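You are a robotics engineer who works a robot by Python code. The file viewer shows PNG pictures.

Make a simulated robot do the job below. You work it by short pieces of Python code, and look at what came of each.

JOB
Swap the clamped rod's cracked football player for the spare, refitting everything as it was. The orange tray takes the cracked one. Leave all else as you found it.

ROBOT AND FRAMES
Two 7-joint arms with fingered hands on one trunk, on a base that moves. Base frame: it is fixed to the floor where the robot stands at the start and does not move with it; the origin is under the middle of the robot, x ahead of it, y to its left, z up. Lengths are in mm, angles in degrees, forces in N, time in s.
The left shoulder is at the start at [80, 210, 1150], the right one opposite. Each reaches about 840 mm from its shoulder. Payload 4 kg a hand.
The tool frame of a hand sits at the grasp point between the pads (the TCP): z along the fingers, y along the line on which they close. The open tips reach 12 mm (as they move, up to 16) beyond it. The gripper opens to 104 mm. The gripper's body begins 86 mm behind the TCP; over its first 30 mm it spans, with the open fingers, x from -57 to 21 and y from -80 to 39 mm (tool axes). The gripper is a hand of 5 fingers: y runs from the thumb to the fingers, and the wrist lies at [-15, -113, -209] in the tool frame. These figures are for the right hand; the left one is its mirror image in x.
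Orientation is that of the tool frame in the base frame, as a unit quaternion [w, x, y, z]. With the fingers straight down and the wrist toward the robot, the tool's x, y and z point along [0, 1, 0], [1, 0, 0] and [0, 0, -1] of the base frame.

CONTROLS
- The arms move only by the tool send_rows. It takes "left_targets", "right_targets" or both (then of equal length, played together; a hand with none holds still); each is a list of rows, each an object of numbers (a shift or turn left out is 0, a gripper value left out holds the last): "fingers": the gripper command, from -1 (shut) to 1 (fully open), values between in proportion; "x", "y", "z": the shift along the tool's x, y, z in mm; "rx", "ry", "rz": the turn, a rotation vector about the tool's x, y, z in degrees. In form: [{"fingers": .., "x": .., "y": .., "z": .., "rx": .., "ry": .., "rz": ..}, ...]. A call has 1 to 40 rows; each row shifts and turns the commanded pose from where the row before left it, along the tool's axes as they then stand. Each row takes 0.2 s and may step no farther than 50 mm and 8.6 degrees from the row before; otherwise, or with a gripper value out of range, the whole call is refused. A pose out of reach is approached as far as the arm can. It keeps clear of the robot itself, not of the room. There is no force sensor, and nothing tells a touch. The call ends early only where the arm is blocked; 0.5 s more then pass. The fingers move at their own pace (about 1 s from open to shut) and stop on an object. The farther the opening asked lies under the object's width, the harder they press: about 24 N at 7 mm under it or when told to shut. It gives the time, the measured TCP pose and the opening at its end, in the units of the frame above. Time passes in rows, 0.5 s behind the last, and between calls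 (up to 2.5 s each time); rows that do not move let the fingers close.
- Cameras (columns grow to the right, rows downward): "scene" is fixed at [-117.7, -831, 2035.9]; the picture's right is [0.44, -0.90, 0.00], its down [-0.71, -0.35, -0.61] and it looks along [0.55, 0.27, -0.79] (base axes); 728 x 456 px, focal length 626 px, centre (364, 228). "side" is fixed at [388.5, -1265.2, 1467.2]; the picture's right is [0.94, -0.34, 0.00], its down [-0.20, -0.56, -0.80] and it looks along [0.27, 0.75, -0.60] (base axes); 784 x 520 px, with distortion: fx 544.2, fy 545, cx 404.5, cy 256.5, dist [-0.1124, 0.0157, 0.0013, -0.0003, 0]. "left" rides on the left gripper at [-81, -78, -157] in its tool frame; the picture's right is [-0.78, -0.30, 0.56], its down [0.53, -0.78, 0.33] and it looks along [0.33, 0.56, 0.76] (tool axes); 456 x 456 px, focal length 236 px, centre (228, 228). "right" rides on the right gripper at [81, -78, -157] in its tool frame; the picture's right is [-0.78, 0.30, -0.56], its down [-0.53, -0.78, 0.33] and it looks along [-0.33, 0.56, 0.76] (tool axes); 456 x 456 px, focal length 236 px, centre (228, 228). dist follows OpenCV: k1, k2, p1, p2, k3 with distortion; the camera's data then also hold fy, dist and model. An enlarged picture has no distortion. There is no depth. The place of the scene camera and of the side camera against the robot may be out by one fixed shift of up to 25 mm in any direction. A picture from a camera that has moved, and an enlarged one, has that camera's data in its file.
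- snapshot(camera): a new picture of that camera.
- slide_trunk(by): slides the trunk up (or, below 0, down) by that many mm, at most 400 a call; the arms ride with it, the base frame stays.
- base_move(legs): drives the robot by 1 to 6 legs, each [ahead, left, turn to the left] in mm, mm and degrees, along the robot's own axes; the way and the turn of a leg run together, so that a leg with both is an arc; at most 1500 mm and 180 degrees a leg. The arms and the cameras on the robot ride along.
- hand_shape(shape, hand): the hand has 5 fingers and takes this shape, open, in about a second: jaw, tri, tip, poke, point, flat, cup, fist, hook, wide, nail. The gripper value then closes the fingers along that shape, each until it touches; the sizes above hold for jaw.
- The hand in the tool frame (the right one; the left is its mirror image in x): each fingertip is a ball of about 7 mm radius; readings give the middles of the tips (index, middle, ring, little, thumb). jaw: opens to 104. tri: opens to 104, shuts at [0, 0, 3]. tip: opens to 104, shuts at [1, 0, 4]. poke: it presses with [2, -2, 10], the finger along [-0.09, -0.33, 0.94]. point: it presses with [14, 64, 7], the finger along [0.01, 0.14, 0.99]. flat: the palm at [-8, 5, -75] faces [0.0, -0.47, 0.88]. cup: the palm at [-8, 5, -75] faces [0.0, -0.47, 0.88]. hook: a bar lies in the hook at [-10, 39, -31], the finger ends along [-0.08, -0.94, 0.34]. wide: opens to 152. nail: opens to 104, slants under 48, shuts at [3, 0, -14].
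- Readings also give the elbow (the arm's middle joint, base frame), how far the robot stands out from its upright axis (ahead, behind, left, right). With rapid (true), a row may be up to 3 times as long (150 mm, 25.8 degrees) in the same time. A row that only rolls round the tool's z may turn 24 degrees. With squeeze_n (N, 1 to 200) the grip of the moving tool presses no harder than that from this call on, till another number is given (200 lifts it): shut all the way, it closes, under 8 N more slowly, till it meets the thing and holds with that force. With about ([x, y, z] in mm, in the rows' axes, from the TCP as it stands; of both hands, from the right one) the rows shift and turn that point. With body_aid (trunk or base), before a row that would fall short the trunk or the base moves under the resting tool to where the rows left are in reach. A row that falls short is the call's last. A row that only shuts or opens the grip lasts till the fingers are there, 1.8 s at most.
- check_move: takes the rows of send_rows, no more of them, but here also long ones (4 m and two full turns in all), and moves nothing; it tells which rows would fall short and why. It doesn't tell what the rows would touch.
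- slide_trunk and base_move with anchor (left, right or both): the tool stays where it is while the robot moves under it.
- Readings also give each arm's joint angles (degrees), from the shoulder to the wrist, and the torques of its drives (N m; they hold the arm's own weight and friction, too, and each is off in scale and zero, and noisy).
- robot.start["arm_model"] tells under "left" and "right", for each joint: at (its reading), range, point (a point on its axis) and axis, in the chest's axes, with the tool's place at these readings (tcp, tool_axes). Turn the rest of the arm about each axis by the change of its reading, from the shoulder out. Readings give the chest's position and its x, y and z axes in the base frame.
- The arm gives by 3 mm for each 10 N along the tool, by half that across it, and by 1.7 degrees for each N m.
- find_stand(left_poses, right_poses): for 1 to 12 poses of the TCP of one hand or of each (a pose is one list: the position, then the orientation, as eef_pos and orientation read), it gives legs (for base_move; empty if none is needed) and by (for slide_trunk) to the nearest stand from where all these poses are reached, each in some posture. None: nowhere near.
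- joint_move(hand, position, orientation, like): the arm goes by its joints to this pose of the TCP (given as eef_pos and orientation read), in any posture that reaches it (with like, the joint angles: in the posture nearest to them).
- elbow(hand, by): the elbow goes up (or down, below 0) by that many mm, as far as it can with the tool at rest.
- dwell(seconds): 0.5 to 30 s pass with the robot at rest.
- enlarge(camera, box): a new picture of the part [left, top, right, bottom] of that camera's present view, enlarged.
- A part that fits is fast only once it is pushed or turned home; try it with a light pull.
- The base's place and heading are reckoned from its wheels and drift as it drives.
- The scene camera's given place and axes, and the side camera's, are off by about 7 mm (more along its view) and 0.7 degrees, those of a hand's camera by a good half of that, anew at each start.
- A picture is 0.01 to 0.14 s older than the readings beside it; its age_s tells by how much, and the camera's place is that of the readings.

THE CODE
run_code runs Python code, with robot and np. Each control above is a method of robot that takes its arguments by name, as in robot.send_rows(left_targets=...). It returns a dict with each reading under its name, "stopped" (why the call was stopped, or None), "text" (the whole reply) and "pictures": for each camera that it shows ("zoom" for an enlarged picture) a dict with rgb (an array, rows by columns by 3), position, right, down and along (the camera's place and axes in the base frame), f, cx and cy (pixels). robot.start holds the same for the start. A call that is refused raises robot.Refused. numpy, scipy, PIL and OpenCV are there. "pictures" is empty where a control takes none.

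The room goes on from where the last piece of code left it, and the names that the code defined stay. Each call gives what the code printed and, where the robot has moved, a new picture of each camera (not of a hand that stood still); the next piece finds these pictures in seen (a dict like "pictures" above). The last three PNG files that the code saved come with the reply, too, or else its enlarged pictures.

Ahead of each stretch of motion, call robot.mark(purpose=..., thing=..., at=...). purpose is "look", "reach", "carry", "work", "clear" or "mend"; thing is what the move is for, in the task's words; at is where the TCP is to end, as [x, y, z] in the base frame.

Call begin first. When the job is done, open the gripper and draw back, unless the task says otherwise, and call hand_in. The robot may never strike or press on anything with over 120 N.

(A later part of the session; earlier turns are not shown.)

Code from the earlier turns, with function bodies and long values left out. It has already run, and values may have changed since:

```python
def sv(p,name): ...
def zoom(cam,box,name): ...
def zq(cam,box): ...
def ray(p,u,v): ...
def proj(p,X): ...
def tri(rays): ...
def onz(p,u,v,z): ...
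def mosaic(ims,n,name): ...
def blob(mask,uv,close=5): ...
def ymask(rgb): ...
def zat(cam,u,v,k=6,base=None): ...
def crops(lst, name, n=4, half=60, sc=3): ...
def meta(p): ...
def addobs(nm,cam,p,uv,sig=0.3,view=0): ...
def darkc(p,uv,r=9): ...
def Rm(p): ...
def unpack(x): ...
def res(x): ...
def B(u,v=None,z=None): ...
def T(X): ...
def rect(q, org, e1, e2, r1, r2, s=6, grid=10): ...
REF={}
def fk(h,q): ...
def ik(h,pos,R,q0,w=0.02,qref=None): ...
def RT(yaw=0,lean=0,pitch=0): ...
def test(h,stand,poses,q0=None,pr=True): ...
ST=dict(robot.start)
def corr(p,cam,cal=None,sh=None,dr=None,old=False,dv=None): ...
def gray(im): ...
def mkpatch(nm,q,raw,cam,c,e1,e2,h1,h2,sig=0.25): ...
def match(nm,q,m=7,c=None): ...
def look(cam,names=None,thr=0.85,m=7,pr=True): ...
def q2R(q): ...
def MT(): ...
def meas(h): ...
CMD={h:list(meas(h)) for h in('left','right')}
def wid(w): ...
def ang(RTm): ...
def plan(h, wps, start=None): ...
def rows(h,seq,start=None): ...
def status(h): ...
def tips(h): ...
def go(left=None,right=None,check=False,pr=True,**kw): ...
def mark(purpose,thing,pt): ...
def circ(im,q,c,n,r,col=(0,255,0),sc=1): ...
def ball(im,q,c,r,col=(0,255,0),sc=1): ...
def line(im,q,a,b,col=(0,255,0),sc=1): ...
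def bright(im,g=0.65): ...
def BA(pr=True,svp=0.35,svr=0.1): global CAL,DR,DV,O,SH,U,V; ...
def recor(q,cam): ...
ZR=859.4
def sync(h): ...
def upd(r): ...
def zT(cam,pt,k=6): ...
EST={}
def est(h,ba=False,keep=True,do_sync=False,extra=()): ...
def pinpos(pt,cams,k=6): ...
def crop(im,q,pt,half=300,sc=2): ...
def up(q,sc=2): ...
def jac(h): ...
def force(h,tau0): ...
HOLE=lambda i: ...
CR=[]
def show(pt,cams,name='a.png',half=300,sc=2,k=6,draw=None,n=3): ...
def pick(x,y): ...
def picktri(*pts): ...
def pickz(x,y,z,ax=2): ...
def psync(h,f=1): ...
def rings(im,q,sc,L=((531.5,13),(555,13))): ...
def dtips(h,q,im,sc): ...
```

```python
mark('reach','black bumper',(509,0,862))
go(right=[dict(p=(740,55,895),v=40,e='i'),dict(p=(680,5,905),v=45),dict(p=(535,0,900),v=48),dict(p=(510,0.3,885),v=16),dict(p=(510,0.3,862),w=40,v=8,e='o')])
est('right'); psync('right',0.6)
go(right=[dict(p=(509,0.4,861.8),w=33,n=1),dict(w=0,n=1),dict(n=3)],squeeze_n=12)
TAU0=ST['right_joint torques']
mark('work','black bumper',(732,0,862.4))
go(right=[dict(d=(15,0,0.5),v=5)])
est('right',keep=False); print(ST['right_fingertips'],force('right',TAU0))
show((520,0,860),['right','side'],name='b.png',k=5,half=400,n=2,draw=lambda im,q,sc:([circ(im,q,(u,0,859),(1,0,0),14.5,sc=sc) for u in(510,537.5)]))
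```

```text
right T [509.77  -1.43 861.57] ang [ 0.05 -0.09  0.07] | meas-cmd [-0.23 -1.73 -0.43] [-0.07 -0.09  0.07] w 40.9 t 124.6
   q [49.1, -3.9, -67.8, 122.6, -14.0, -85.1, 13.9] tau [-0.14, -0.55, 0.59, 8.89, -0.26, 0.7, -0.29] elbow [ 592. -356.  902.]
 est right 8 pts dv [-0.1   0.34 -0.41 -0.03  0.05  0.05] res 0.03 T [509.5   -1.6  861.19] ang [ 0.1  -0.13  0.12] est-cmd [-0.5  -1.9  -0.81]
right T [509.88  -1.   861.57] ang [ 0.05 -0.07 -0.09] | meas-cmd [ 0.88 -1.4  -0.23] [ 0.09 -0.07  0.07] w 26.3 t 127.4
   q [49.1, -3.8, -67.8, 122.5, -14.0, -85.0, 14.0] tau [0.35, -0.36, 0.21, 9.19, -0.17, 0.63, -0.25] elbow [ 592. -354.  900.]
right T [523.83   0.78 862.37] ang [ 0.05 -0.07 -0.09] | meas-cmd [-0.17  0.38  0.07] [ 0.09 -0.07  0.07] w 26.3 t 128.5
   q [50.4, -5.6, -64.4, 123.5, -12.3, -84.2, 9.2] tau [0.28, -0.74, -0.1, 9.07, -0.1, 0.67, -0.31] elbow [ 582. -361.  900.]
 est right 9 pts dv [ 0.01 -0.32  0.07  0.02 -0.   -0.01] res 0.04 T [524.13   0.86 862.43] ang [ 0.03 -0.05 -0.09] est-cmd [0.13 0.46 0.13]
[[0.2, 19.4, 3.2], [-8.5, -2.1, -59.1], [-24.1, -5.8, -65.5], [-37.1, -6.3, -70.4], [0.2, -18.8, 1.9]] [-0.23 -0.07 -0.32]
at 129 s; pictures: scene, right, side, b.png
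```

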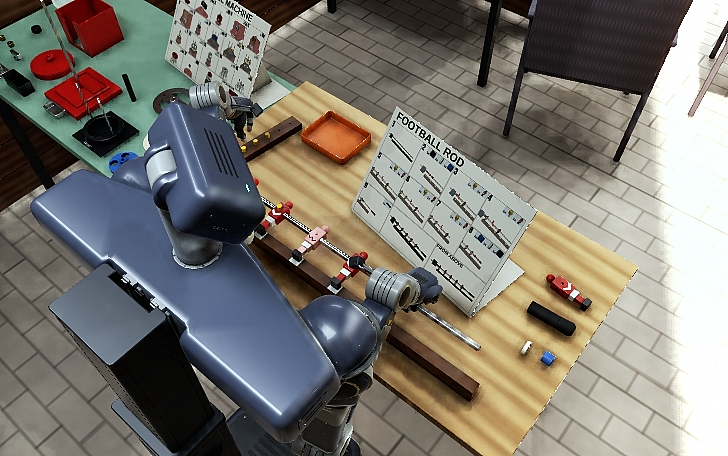

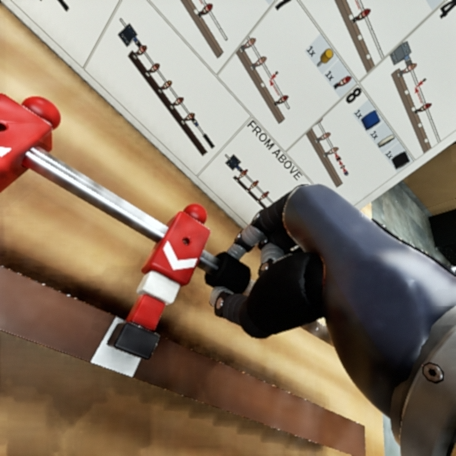

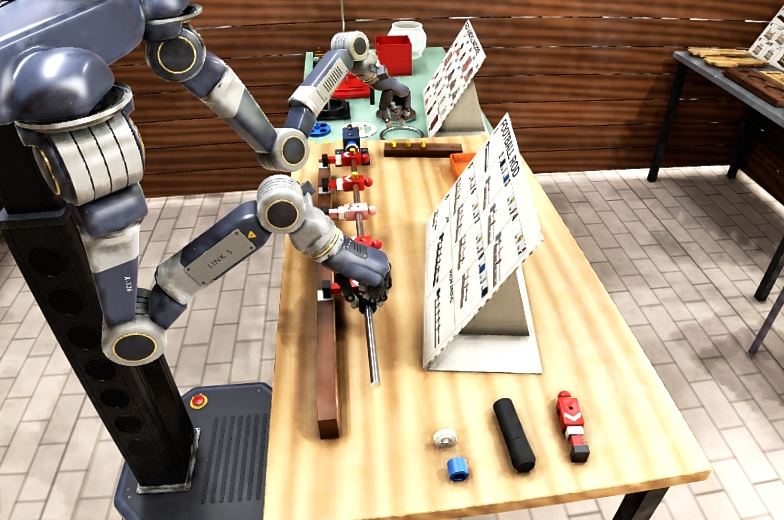

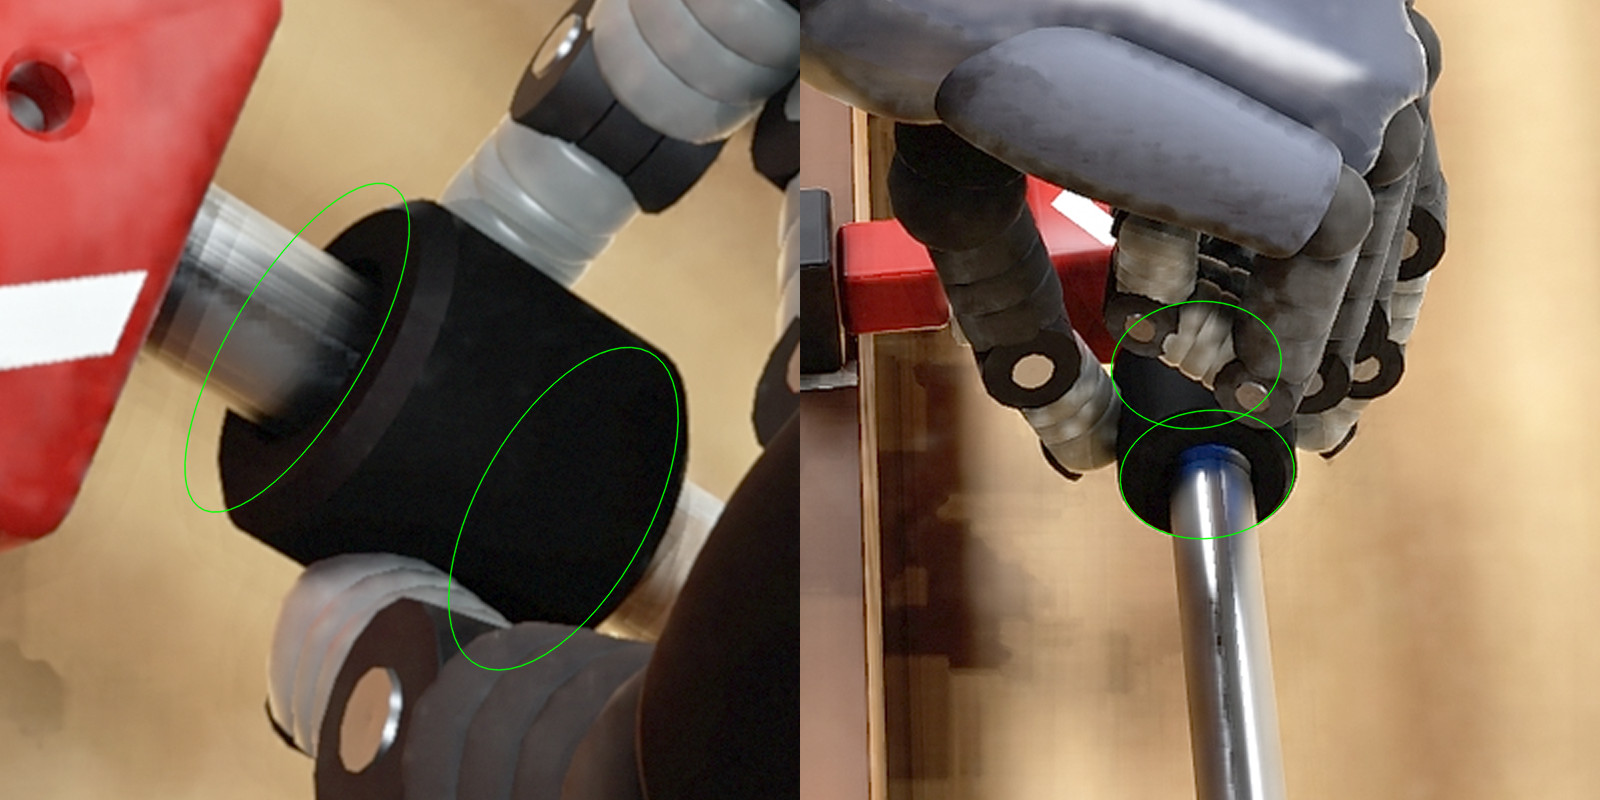

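```python
psync('right',0.5)
go(right=[dict(p=(695,0.6,862.6),v=22,e='i'),dict(p=(733,0.6,862.6),v=16)],pr=False)
mark('carry','black bumper',(720,97,817.5))
go(right=[dict(p=(733,50,862),v=25),dict(p=(720,97,845),v=25),dict(p=(720,97,823),v=11),dict(p=(720,97,817.3),v=2.5)])
mark('clear','black bumper',(720,97,860))
go(right=[dict(w=22,n=1),dict(w=31,n=4),dict(w=44,n=3)])
est('right',keep=False)
show((720,97,815),['right','side'],name='b.png',k=5,half=400,n=2,draw=lambda im,q,sc:[circ(im,q,(u,97,814),(1,0,0),14.5,sc=sc) for u in(708,734)])
```

```text
right T [718.99  97.61 817.07] ang [ 0.05 -0.07 -0.09] | meas-cmd [-1.01  0.61 -0.23] [ 0.09 -0.07  0.07] w 24.9 t 133.6
   q [58.2, 18.8, -42.7, 95.8, 21.4, -73.0, -12.6] tau [0.76, 5.74, 1.37, 9.71, 0.17, 0.64, -0.3] elbow [ 676. -286.  908.]
right T [719.09  97.63 817.17] ang [ 0.05 -0.07 -0.09] | meas-cmd [-0.91  0.63 -0.13] [ 0.09 -0.07  0.07] w 42.8 t 136.5
   q [58.2, 18.8, -42.7, 95.9, 21.4, -73.0, -12.6] tau [0.23, 6.22, 1.36, 9.68, 0.17, 0.61, -0.25] elbow [ 676. -286.  908.]
 est right 2 pts dv [-0.02  1.5  -0.81  0.05  0.06  0.02] res 0.06 T [717.63  97.26 816.38] ang [ 0.07 -0.04 -0.02] est-cmd [-2.37  0.26 -0.92]
at 137 s; pictures: scene, right, side, b.png
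```

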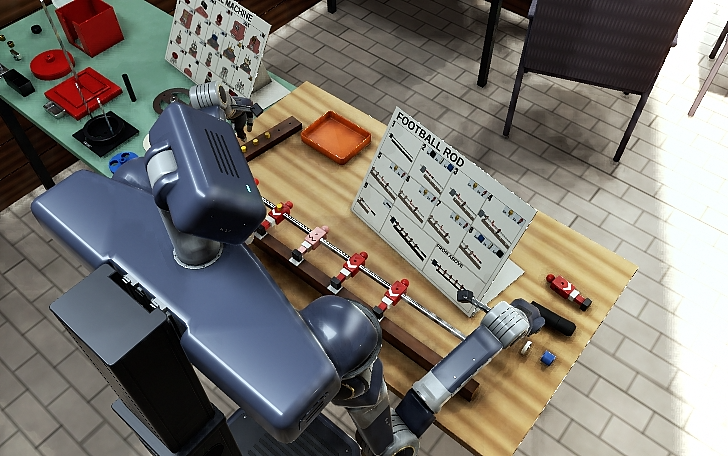

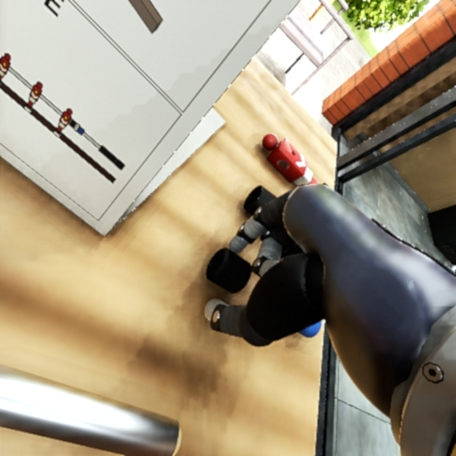

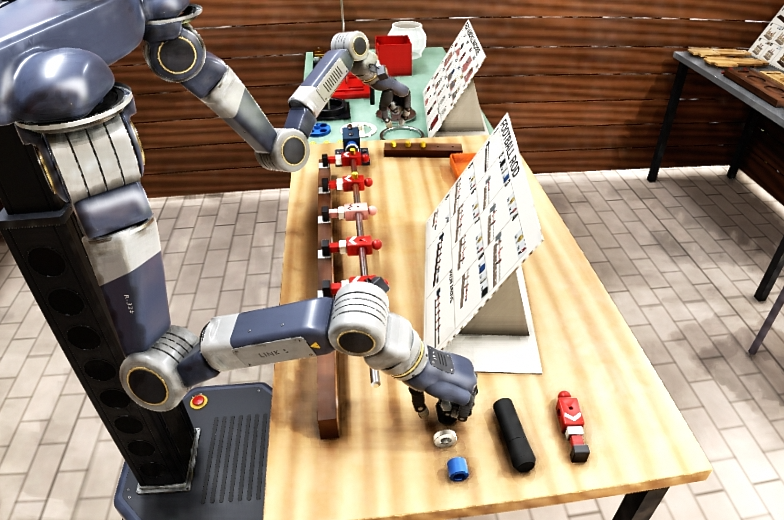

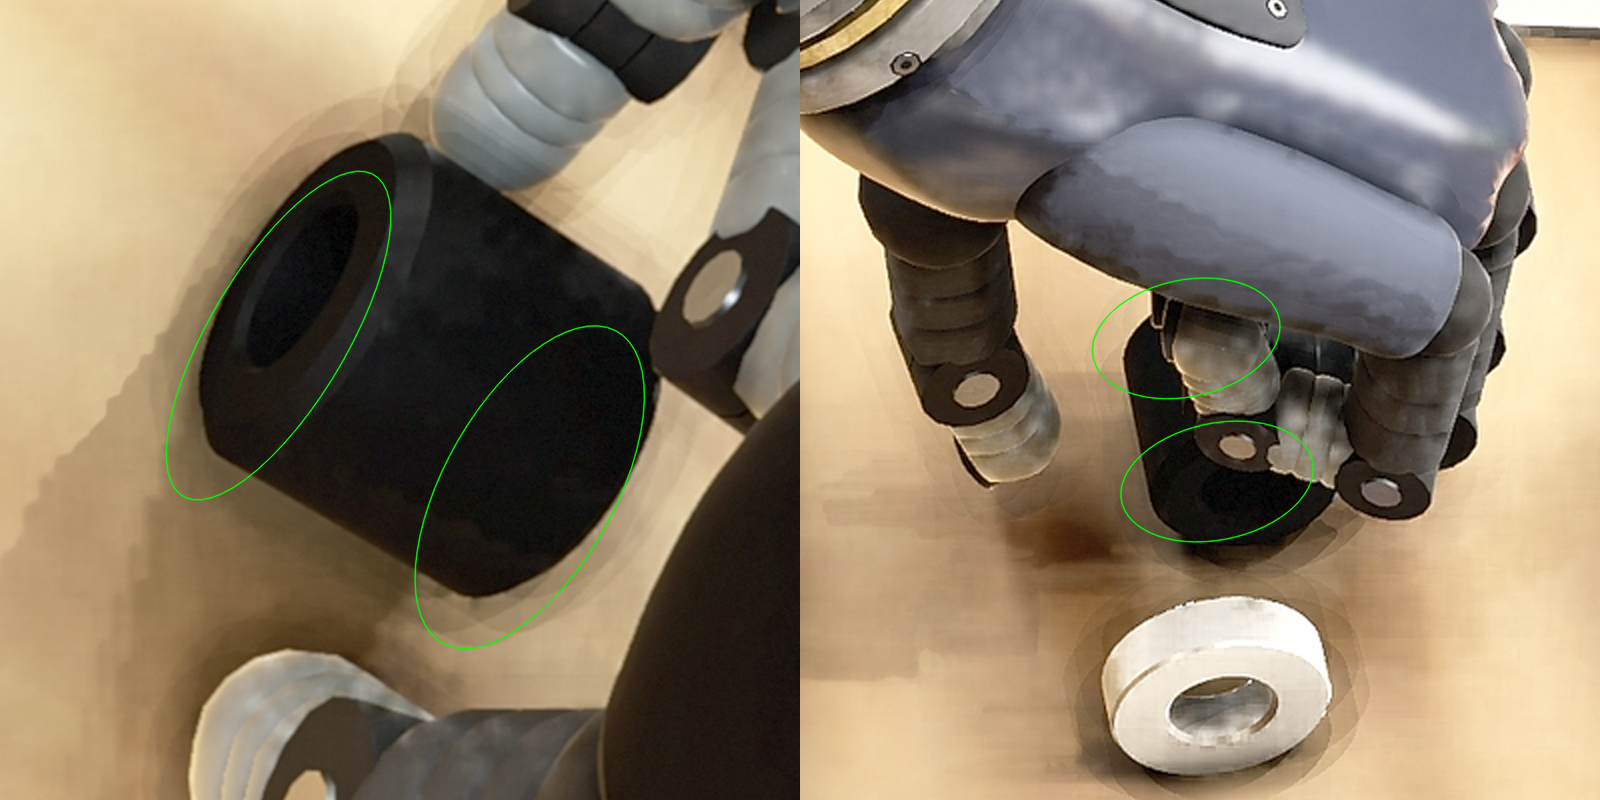

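```python
mark('clear','black bumper',(850,200,925))
go(right=[dict(d=(0,2,8),w=47,n=1),dict(d=(0,0,40),v=20),dict(p=(780,140,905),v=40),dict(p=(850,200,925),v=40,e='o')])
mark('reach','outer player',(480,-18,863))
est('left',extra=['hole4','hole5'],keep=False); psync('left')
W=[dict(p=(-40,70,935),R=RT(5),v=40,e='i'),dict(p=(430,-18,935),R=RT(-85),w=50,v=45),dict(p=(480.2,-18,900),R=RT(-90),v=25,e='o')]
go(left=W,check=True)
```

```text
right T [848.51 200.06 925.67] ang [ 0.05 -0.07 -0.09] | meas-cmd [-1.49  0.06  0.67] [ 0.09 -0.07  0.07] w 46.3 t 139.4
   q [49.6, 54.3, -32.6, 64.3, 39.4, -75.7, -17.7] tau [-0.07, 13.12, 2.29, 8.73, 0.21, 0.58, -0.26] elbow [ 788. -182. 1011.]
 est left 2 pts dv [-0.62  2.18 -0.2   0.05  0.04  0.05] res 0.04 T [-114.71  114.93  897.01] ang [24.86  0.36  0.57] est-cmd [-0.54 -0.73 -1.26]
18 rows every row is in reach
left fingertips at the last pose, as now bent (base frame): [[558.0, -587.0, 899.0], [572.0, -568.0, 950.0], [588.0, -568.0, 959.0], [600.0, -570.0, 965.0], [566.0, -552.0, 900.0]]
at 139 s; pictures: scene, right, side, 819_zoom.png, 820_zoom.png
```

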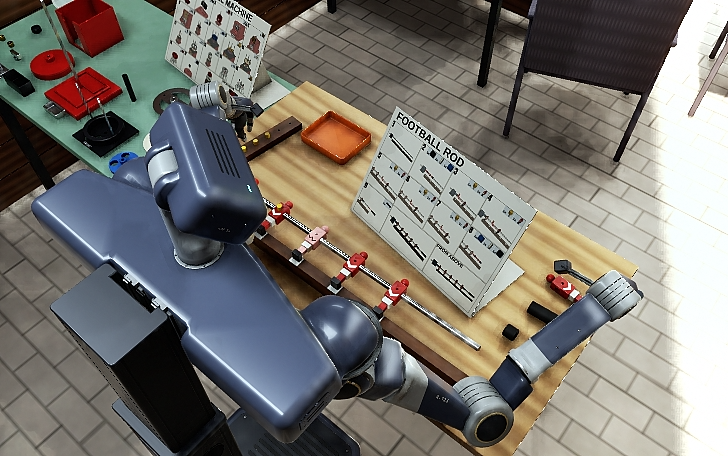

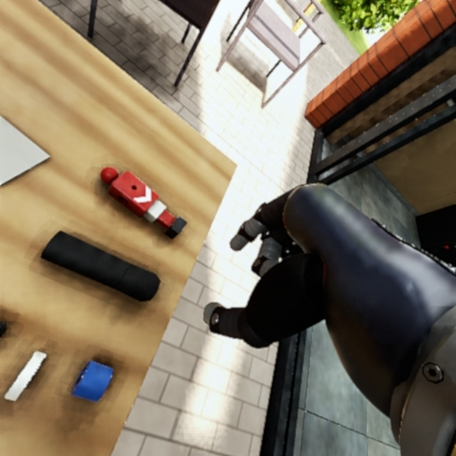

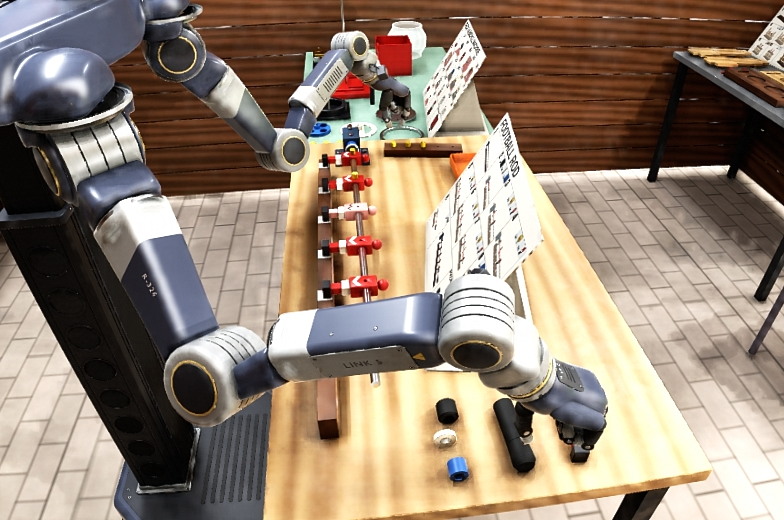

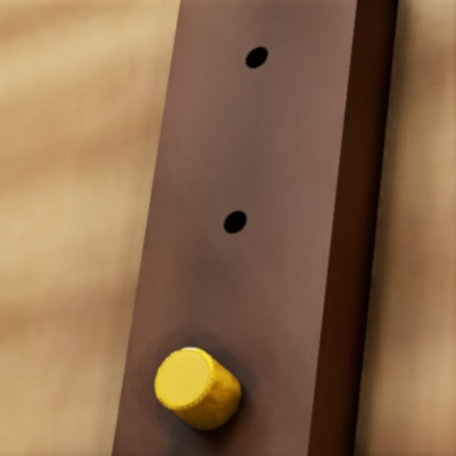

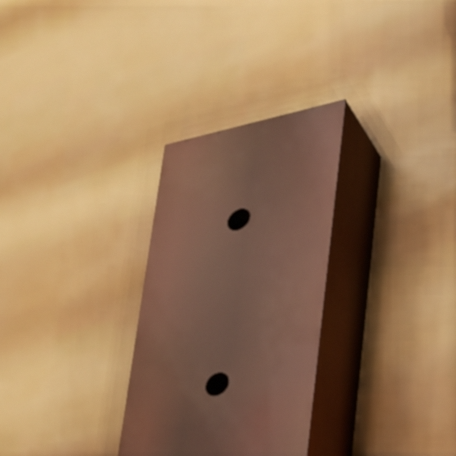

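```python
CMD['left'][1]=meas('left')[1]
go(left=W)
est('left',ba=True); print(ST['left_fingertips'])
def box(im,q,c,R,lo,hi,sc=2,col=(0,255,0)):
    pts=[np.array(c)+R@np.array([x,y,z]) for x in(lo[0],hi[0]) for y in(lo[1],hi[1]) for z in(lo[2],hi[2])]
    for i in range(8):
        for b in(1,2,4):
            if not i&b: line(im,q,pts[i],pts[i|b],col,sc)
show((480,-15,875),['left','side'],name='b.png',k=4,half=400,n=2,draw=lambda im,q,sc:(box(im,q,(480.2,0,ZR),np.eye(3),(-14,-28,-12.7),(14,20,12.7)),dtips('left',q,im,sc)))
```

```text
left T [483.3  -14.4  900.27] ang [-89.9    0.33   0.15] | meas-cmd [3.1  3.6  0.27] [0.33 0.15 0.1 ] w 49.2 t 144.0
   q [-26.0, 29.4, -5.9, 94.6, 33.8, -99.6, -45.0] tau [0.84, 9.42, 0.8, 4.88, 0.53, 0.45, 0.0] elbow [ 232. -203.  926.]
chi2 76.2 dof 335 max 2.6 spacing 120.01 O [ 687.31 -103.08    1.11] ang -12.98 DR [-0.94 -1.41 -0.16] sd pin5 [0.44 0.51 0.71]
  left [-0.05  0.09 -4.28  0.39  0.07 -0.04] [0.55 0.6  0.62 0.07 0.07 0.06]
  right [-2.09 -1.89  2.63 -0.1  -0.03 -0.13] [0.58 0.51 0.64 0.08 0.07 0.06]
  last views {('right', 39): array([-0.18,  0.23, -0.18, -0.03,  0.02,  0.03]), ('left', 43): array([-0.28, -0.44, -0.07, -0.02,  0.02, -0.04])}
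 est left 1 pts dv [-0.28 -0.44 -0.07 -0.02  0.02 -0.04] res 0.06 T [483.94 -15.1  900.31] ang [-89.92   0.31   0.13] est-cmd [3.62 3.44 0.19]
[[0.8, 31.9, 3.3], [8.9, -3.1, -47.4], [25.0, -6.6, -55.9], [37.0, -7.2, -62.4], [-0.7, -32.6, 3.1]]
at 144 s; pictures: scene, left, side, b.png
```

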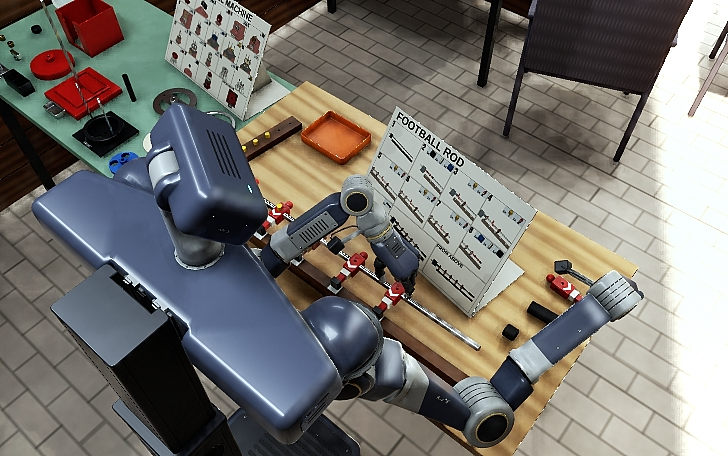

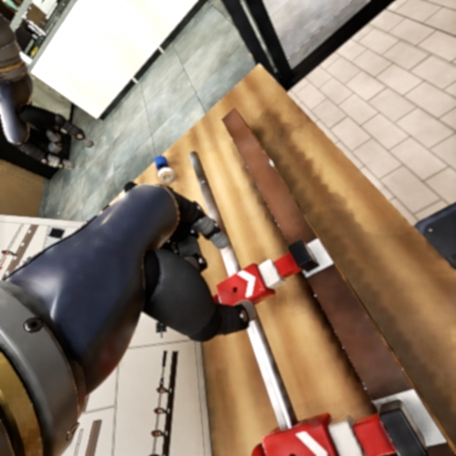

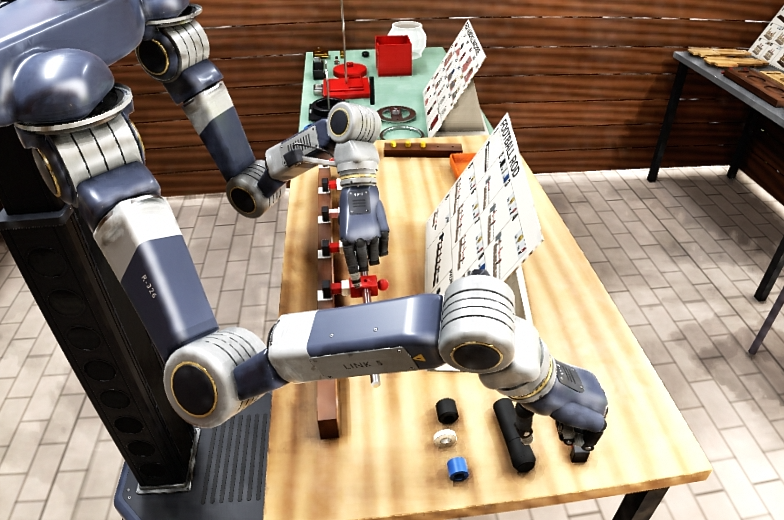

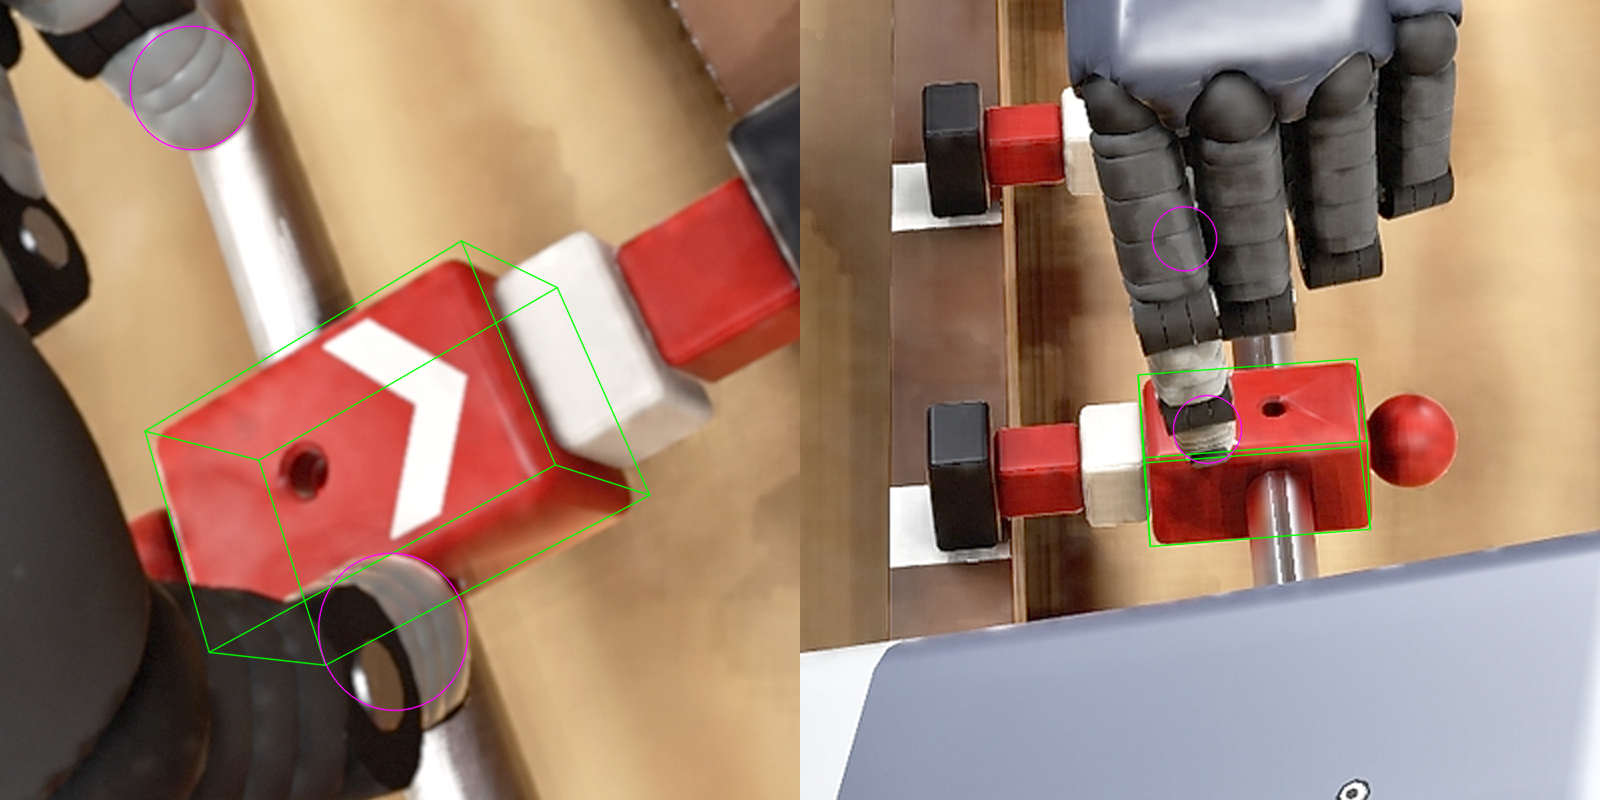

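```python
psync('left',0.8); CMD['left'][1]=meas('left')[1]
go(left=[dict(p=(480.2,-18.3,880),R=RT(-90),w=44,n=2),dict(p=(480.2,-18.3,862.3),w=40,v=7,e='o')])
est('left',keep=False)
show((480,-15,862),['left','side'],name='b.png',k=4,half=400,n=2,draw=lambda im,q,sc:(box(im,q,(480.2,0,ZR),np.eye(3),(-14,-28,-12.7),(14,20,12.7)),dtips('left',q,im,sc)))
```

```text
left T [479.91 -17.08 863.39] ang [-89.88   0.21   0.14] | meas-cmd [-0.29  1.22  1.09] [0.21 0.14 0.12] w 40.0 t 145.5
   q [-25.4, 24.8, -6.2, 92.7, 33.1, -94.3, -48.7] tau [-0.02, 9.07, 0.28, 4.97, 0.53, 0.54, 0.0] elbow [ 224. -225.  916.]
 est left 2 pts dv [ 0.1  -1.01 -0.07 -0.06  0.06  0.01] res 0.11 T [480.9  -16.77 863.28] ang [-89.87   0.17   0.07] est-cmd [0.7  1.53 0.98]
at 146 s; pictures: scene, left, side, b.png
```

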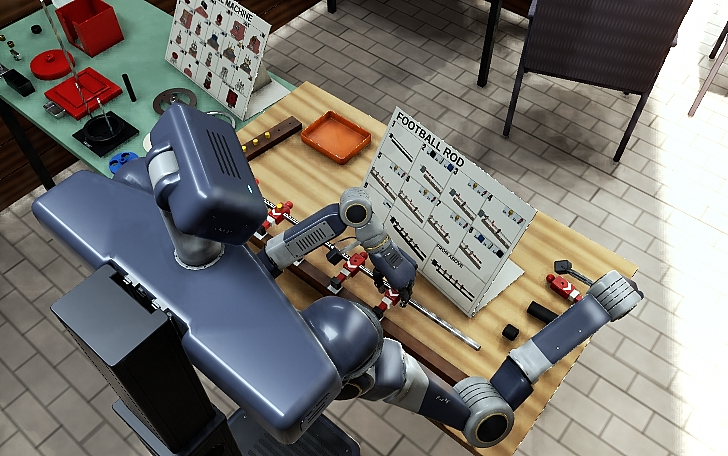

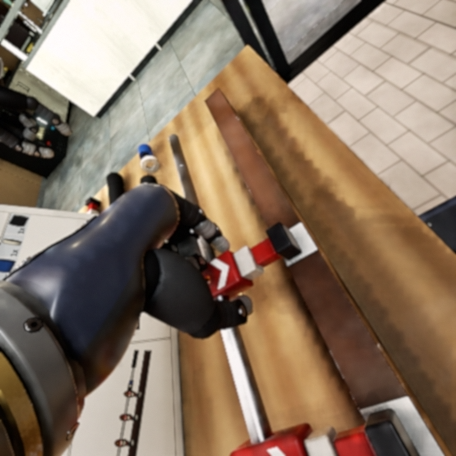

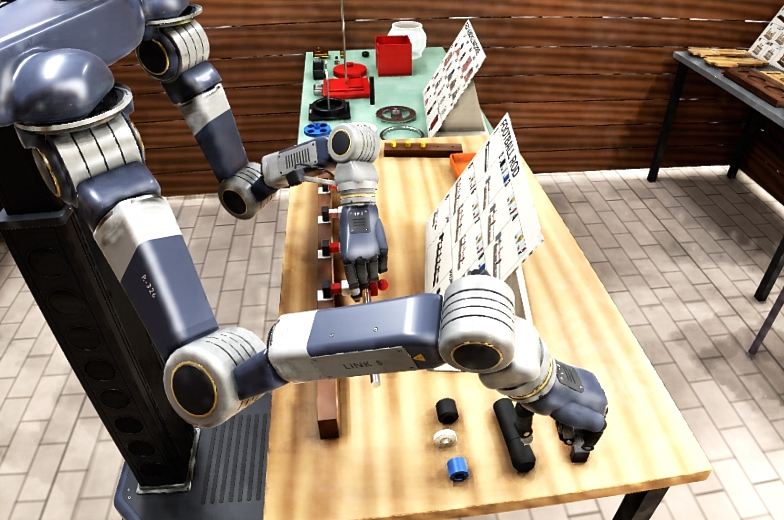

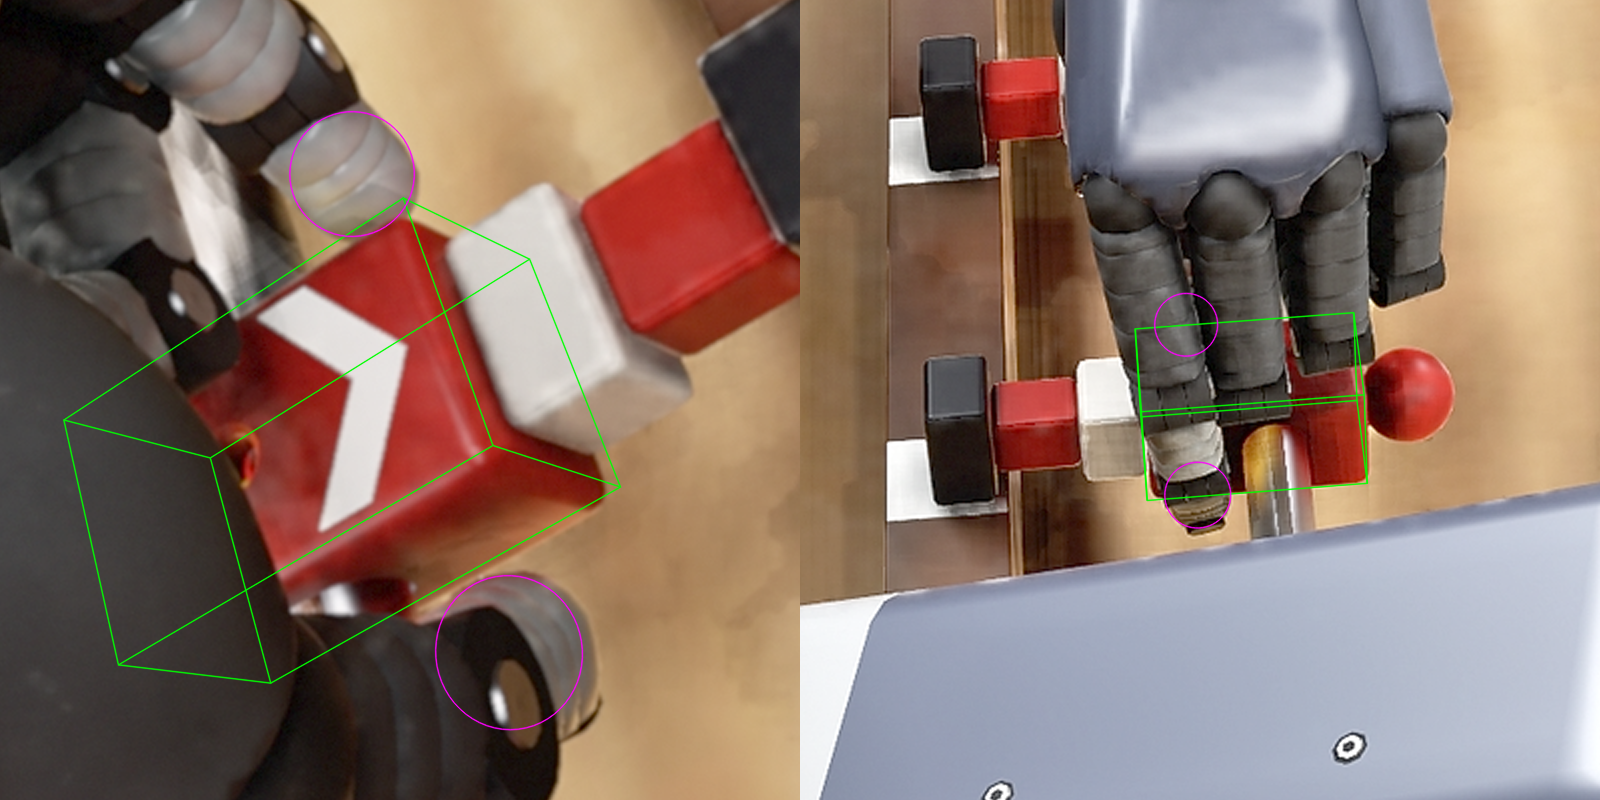

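```python
go(left=[dict(d=(-0.5,-1.0,-0.7),w=31,n=1),dict(w=0,n=1),dict(n=4)],squeeze_n=16)
TAU0=ST['left_joint torques']; est('left',keep=False)
mark('work','outer player',(730,-18,862.5))
go(left=[dict(d=(20,0,0.3),v=5)])
print(force('left',TAU0),ST['left_fingertips']); est('left',keep=False)
show((500,-15,862),['left','side'],name='b.png',k=4,half=400,n=2,draw=lambda im,q,sc:(box(im,q,(500.2,0,ZR),np.eye(3),(-14,-28,-12.7),(14,20,12.7))))
```

```text
left T [479.25 -19.08 861.49] ang [-89.88   0.21   0.14] | meas-cmd [-0.45  0.22 -0.11] [0.21 0.14 0.12] w 24.3 t 147.5
   q [-25.4, 24.5, -6.3, 93.0, 33.1, -94.2, -48.8] tau [0.66, 9.28, 0.85, 4.74, 0.4, 0.47, -0.01] elbow [ 226. -224.  918.]
 est left 2 pts dv [ 0.6  -0.54  0.42 -0.02 -0.02 -0.01] res 0.06 T [479.65 -18.35 861.92] ang [-89.89   0.24   0.13] est-cmd [-0.05  0.95  0.32]
left T [500.23 -17.94 862.19] ang [-89.88   0.21   0.14] | meas-cmd [0.53 1.36 0.29] [0.21 0.14 0.12] w 24.1 t 149.0
   q [-27.5, 26.3, -7.2, 90.5, 32.4, -92.3, -46.6] tau [0.54, 10.07, 0.9, 5.18, 0.57, 0.73, -0.02] elbow [ 234. -219.  923.]
[0.75 0.44 1.25] [[0.6, 18.2, 3.7], [8.5, -1.6, -58.7], [24.8, -4.0, -66.0], [37.0, -4.8, -70.4], [0.5, -20.4, 2.6]]
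 est left 1 pts dv [-0.13 -0.76  0.15 -0.01 -0.01 -0.07] res 0.04 T [501.03 -17.86 862.34] ang [-89.95   0.23   0.13] est-cmd [1.33 1.44 0.44]
at 149 s; pictures: scene, left, side, b.png
```

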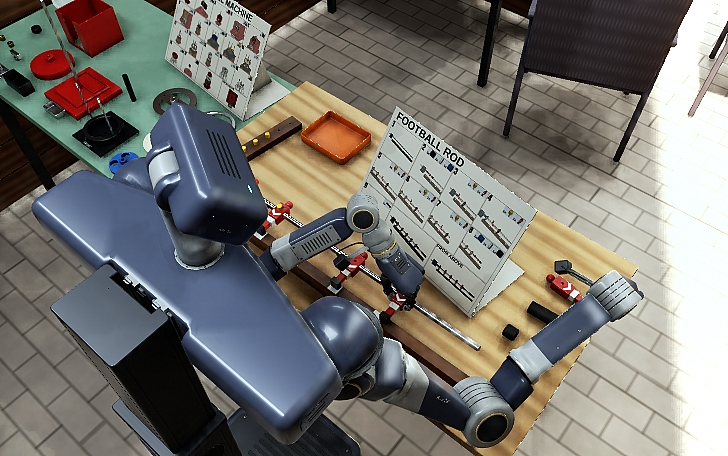

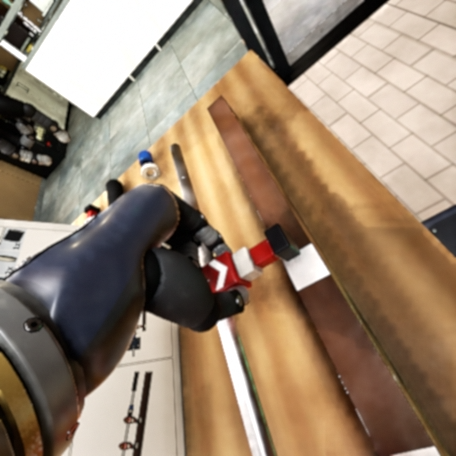

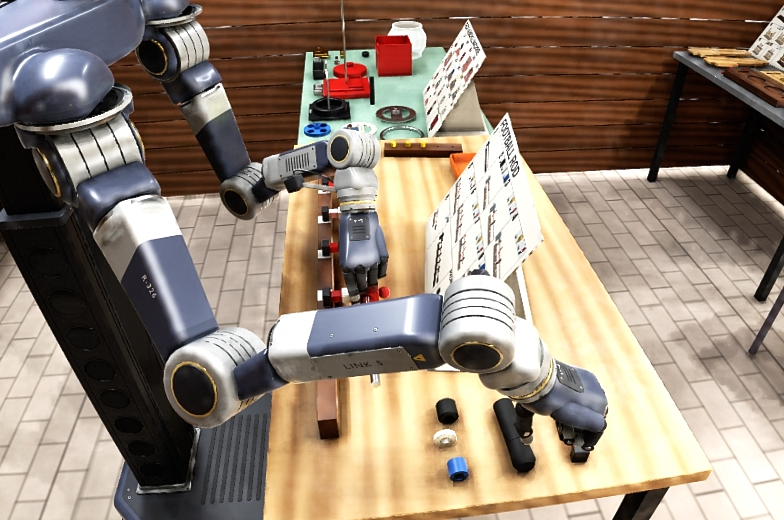

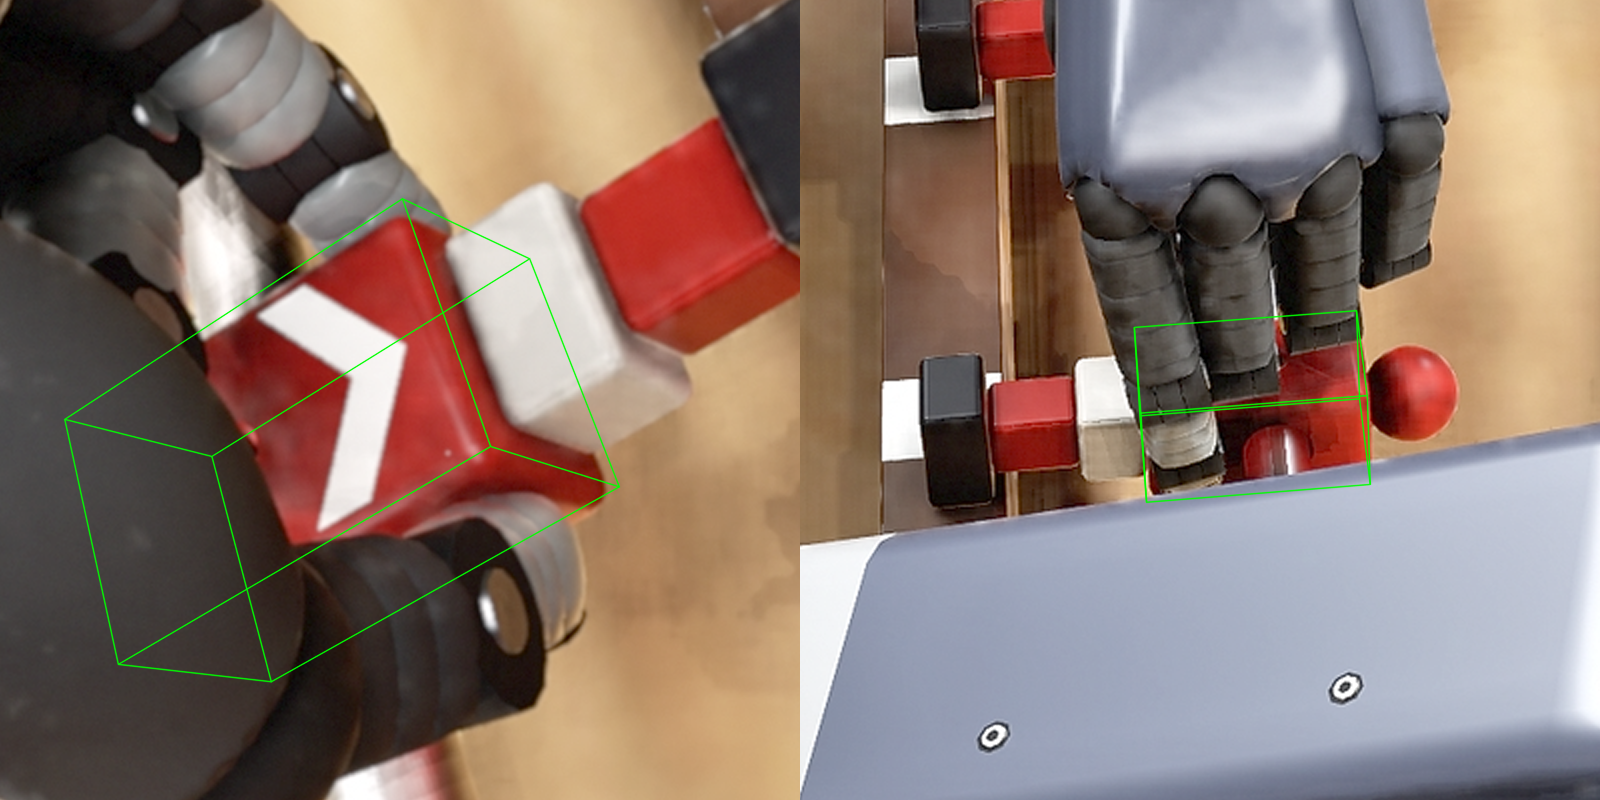

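```python
REF['inhand_L']=zT('left',(500,-30,862),3); REF['inhand_L_pose']=EST['left']
psync('left',0.6)
W=[dict(p=(600,-18.3,862.2),v=22,e='i'),dict(p=(700,-18.3,862.2),v=22),dict(p=(729,-18.3,862.2),v=14)]
go(left=W)
print(force('left',TAU0)); est('left',keep=False)
show((725,-25,862),['left','scene'],name='b.png',k=3,half=400,n=2,draw=lambda im,q,sc:(box(im,q,(729,0,ZR),np.eye(3),(-14,-28,-12.7),(14,20,12.7))))
```

```text
left T [727.21 -17.86 862.89] ang [-89.88  -0.09  -0.24] | meas-cmd [-1.79  0.44  0.69] [-0.09 -0.24  0.12] w 24.0 t 152.2
   q [-50.0, 56.2, -10.3, 41.5, 29.6, -66.0, -36.1] tau [0.61, 15.5, 0.96, 6.35, 0.37, 0.68, 0.05] elbow [ 363. -165. 1017.]
[-2.67  0.02  8.96]
 est left no points T [727.21 -17.86 862.89] ang [-89.88  -0.09  -0.24] est-cmd [-1.79  0.44  0.69]
at 152 s; pictures: scene, left, side, b.png
```

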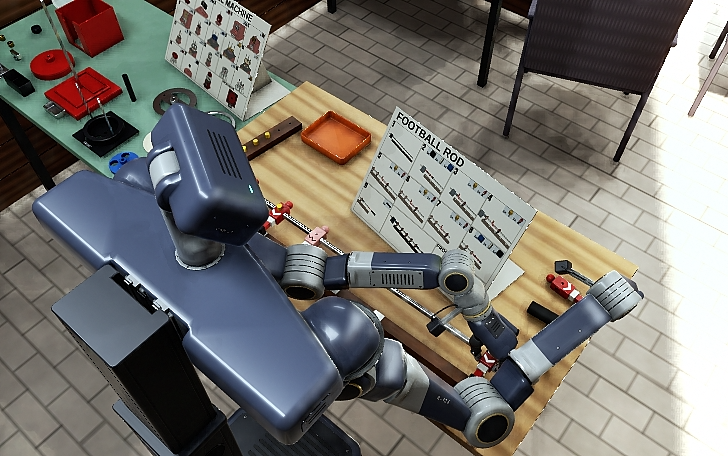

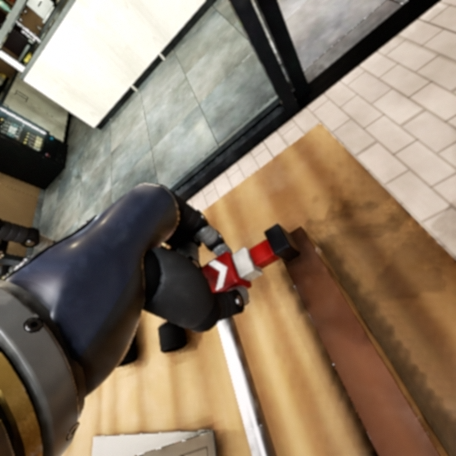

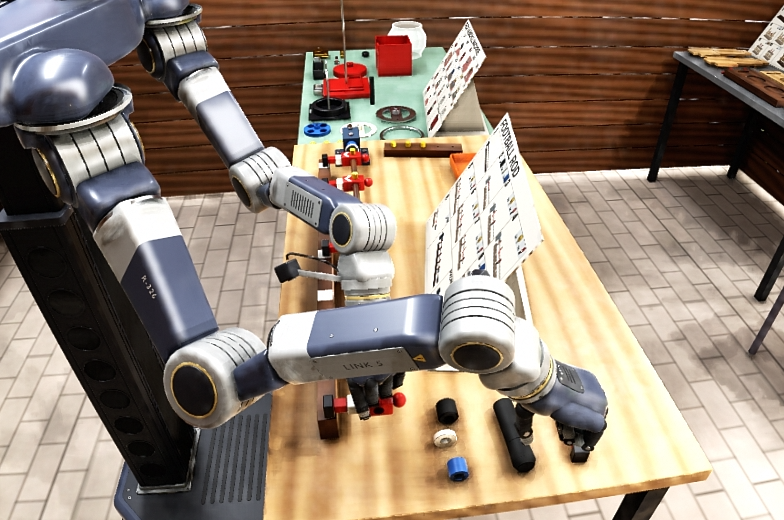

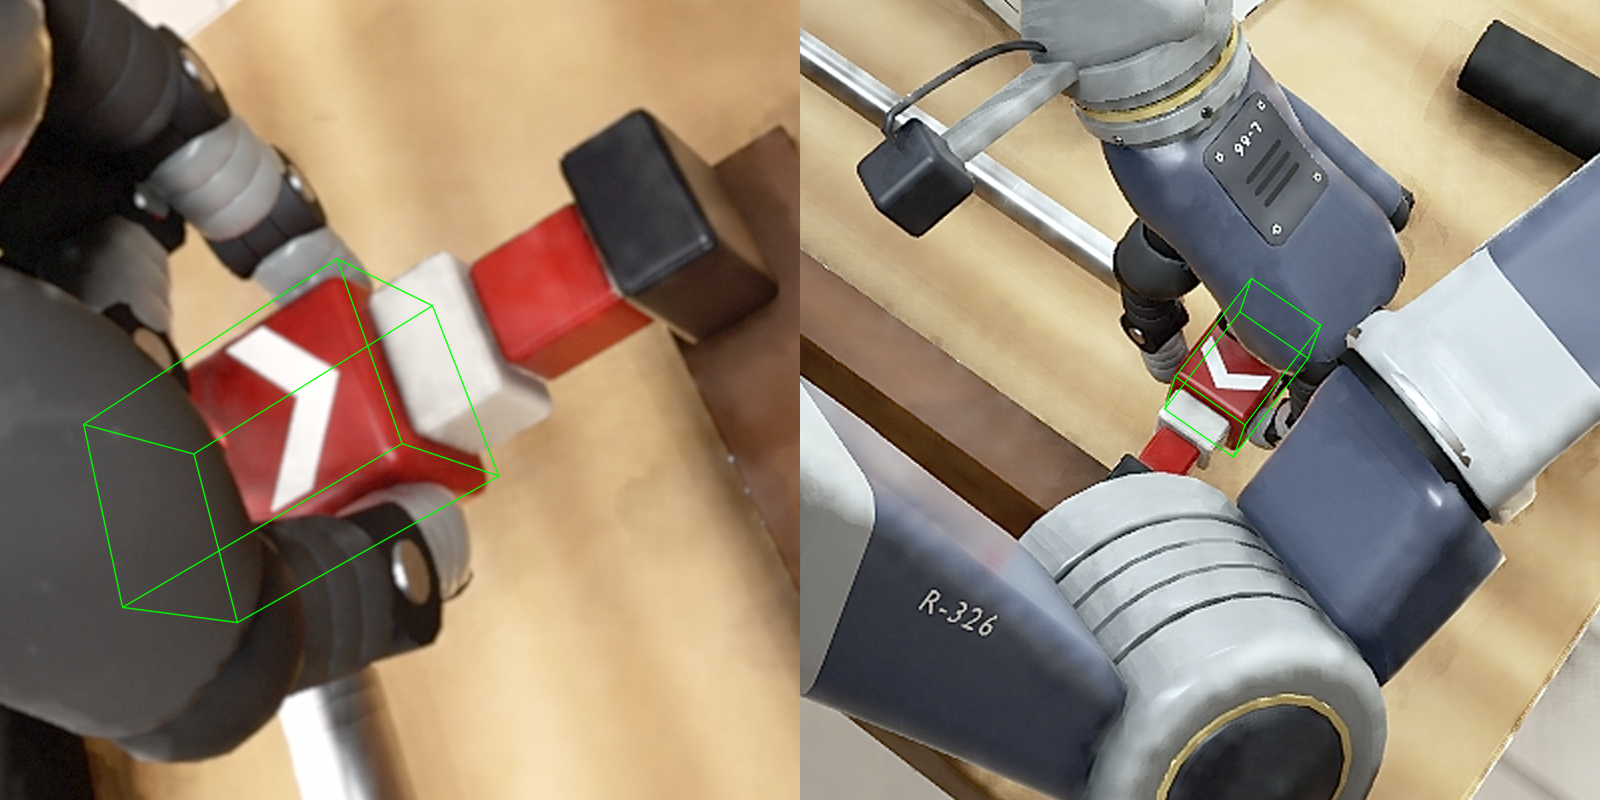

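```python
REF['off_side']=zT('side',(728,-15,860)); REF['off_left']=CR[0][0]; REF['off_pose']=meas('left'); TAU_END=ST['left_joint torques']
psync('left',0.5)
mark('carry','outer player',(40,125,815.5))
W=[dict(d=(0,0,36),v=18),dict(p=(690,-18,922),v=30),dict(p=(230,-15,925),v=48),dict(p=(110,70,918),v=45),dict(p=(50,120,880),v=35),dict(p=(40,125,845),v=22),dict(p=(40,125,821),v=10,e='o')]
go(left=W)
est('left',keep=False); TAU0=ST['left_joint torques']
show((40,125,815),['left','side'],name='b.png',k=3,half=400,n=2,draw=lambda im,q,sc:(box(im,q,(40,143,818),np.eye(3),(-14,-28,-12.7),(14,20,12.7))))
```

```text
left T [ 39.44 124.22 820.59] ang [-89.99   0.24  -0.09] | meas-cmd [-0.56 -0.78 -0.41] [ 0.24 -0.09  0.01] w 24.0 t 158.5
   q [47.0, 59.3, -55.2, 40.8, 81.0, -95.2, -103.9] tau [0.86, 14.21, 2.72, 4.03, 0.73, -0.19, 0.08] elbow [ -16. -159. 1038.]
 est left 10 pts dv [ 0.26  0.19  0.21  0.02 -0.14  0.03] res 0.15 T [ 39.16 124.47 820.88] ang [-89.97   0.37  -0.03] est-cmd [-0.84 -0.53 -0.12]
at 158 s; pictures: scene, left, side, b.png
```

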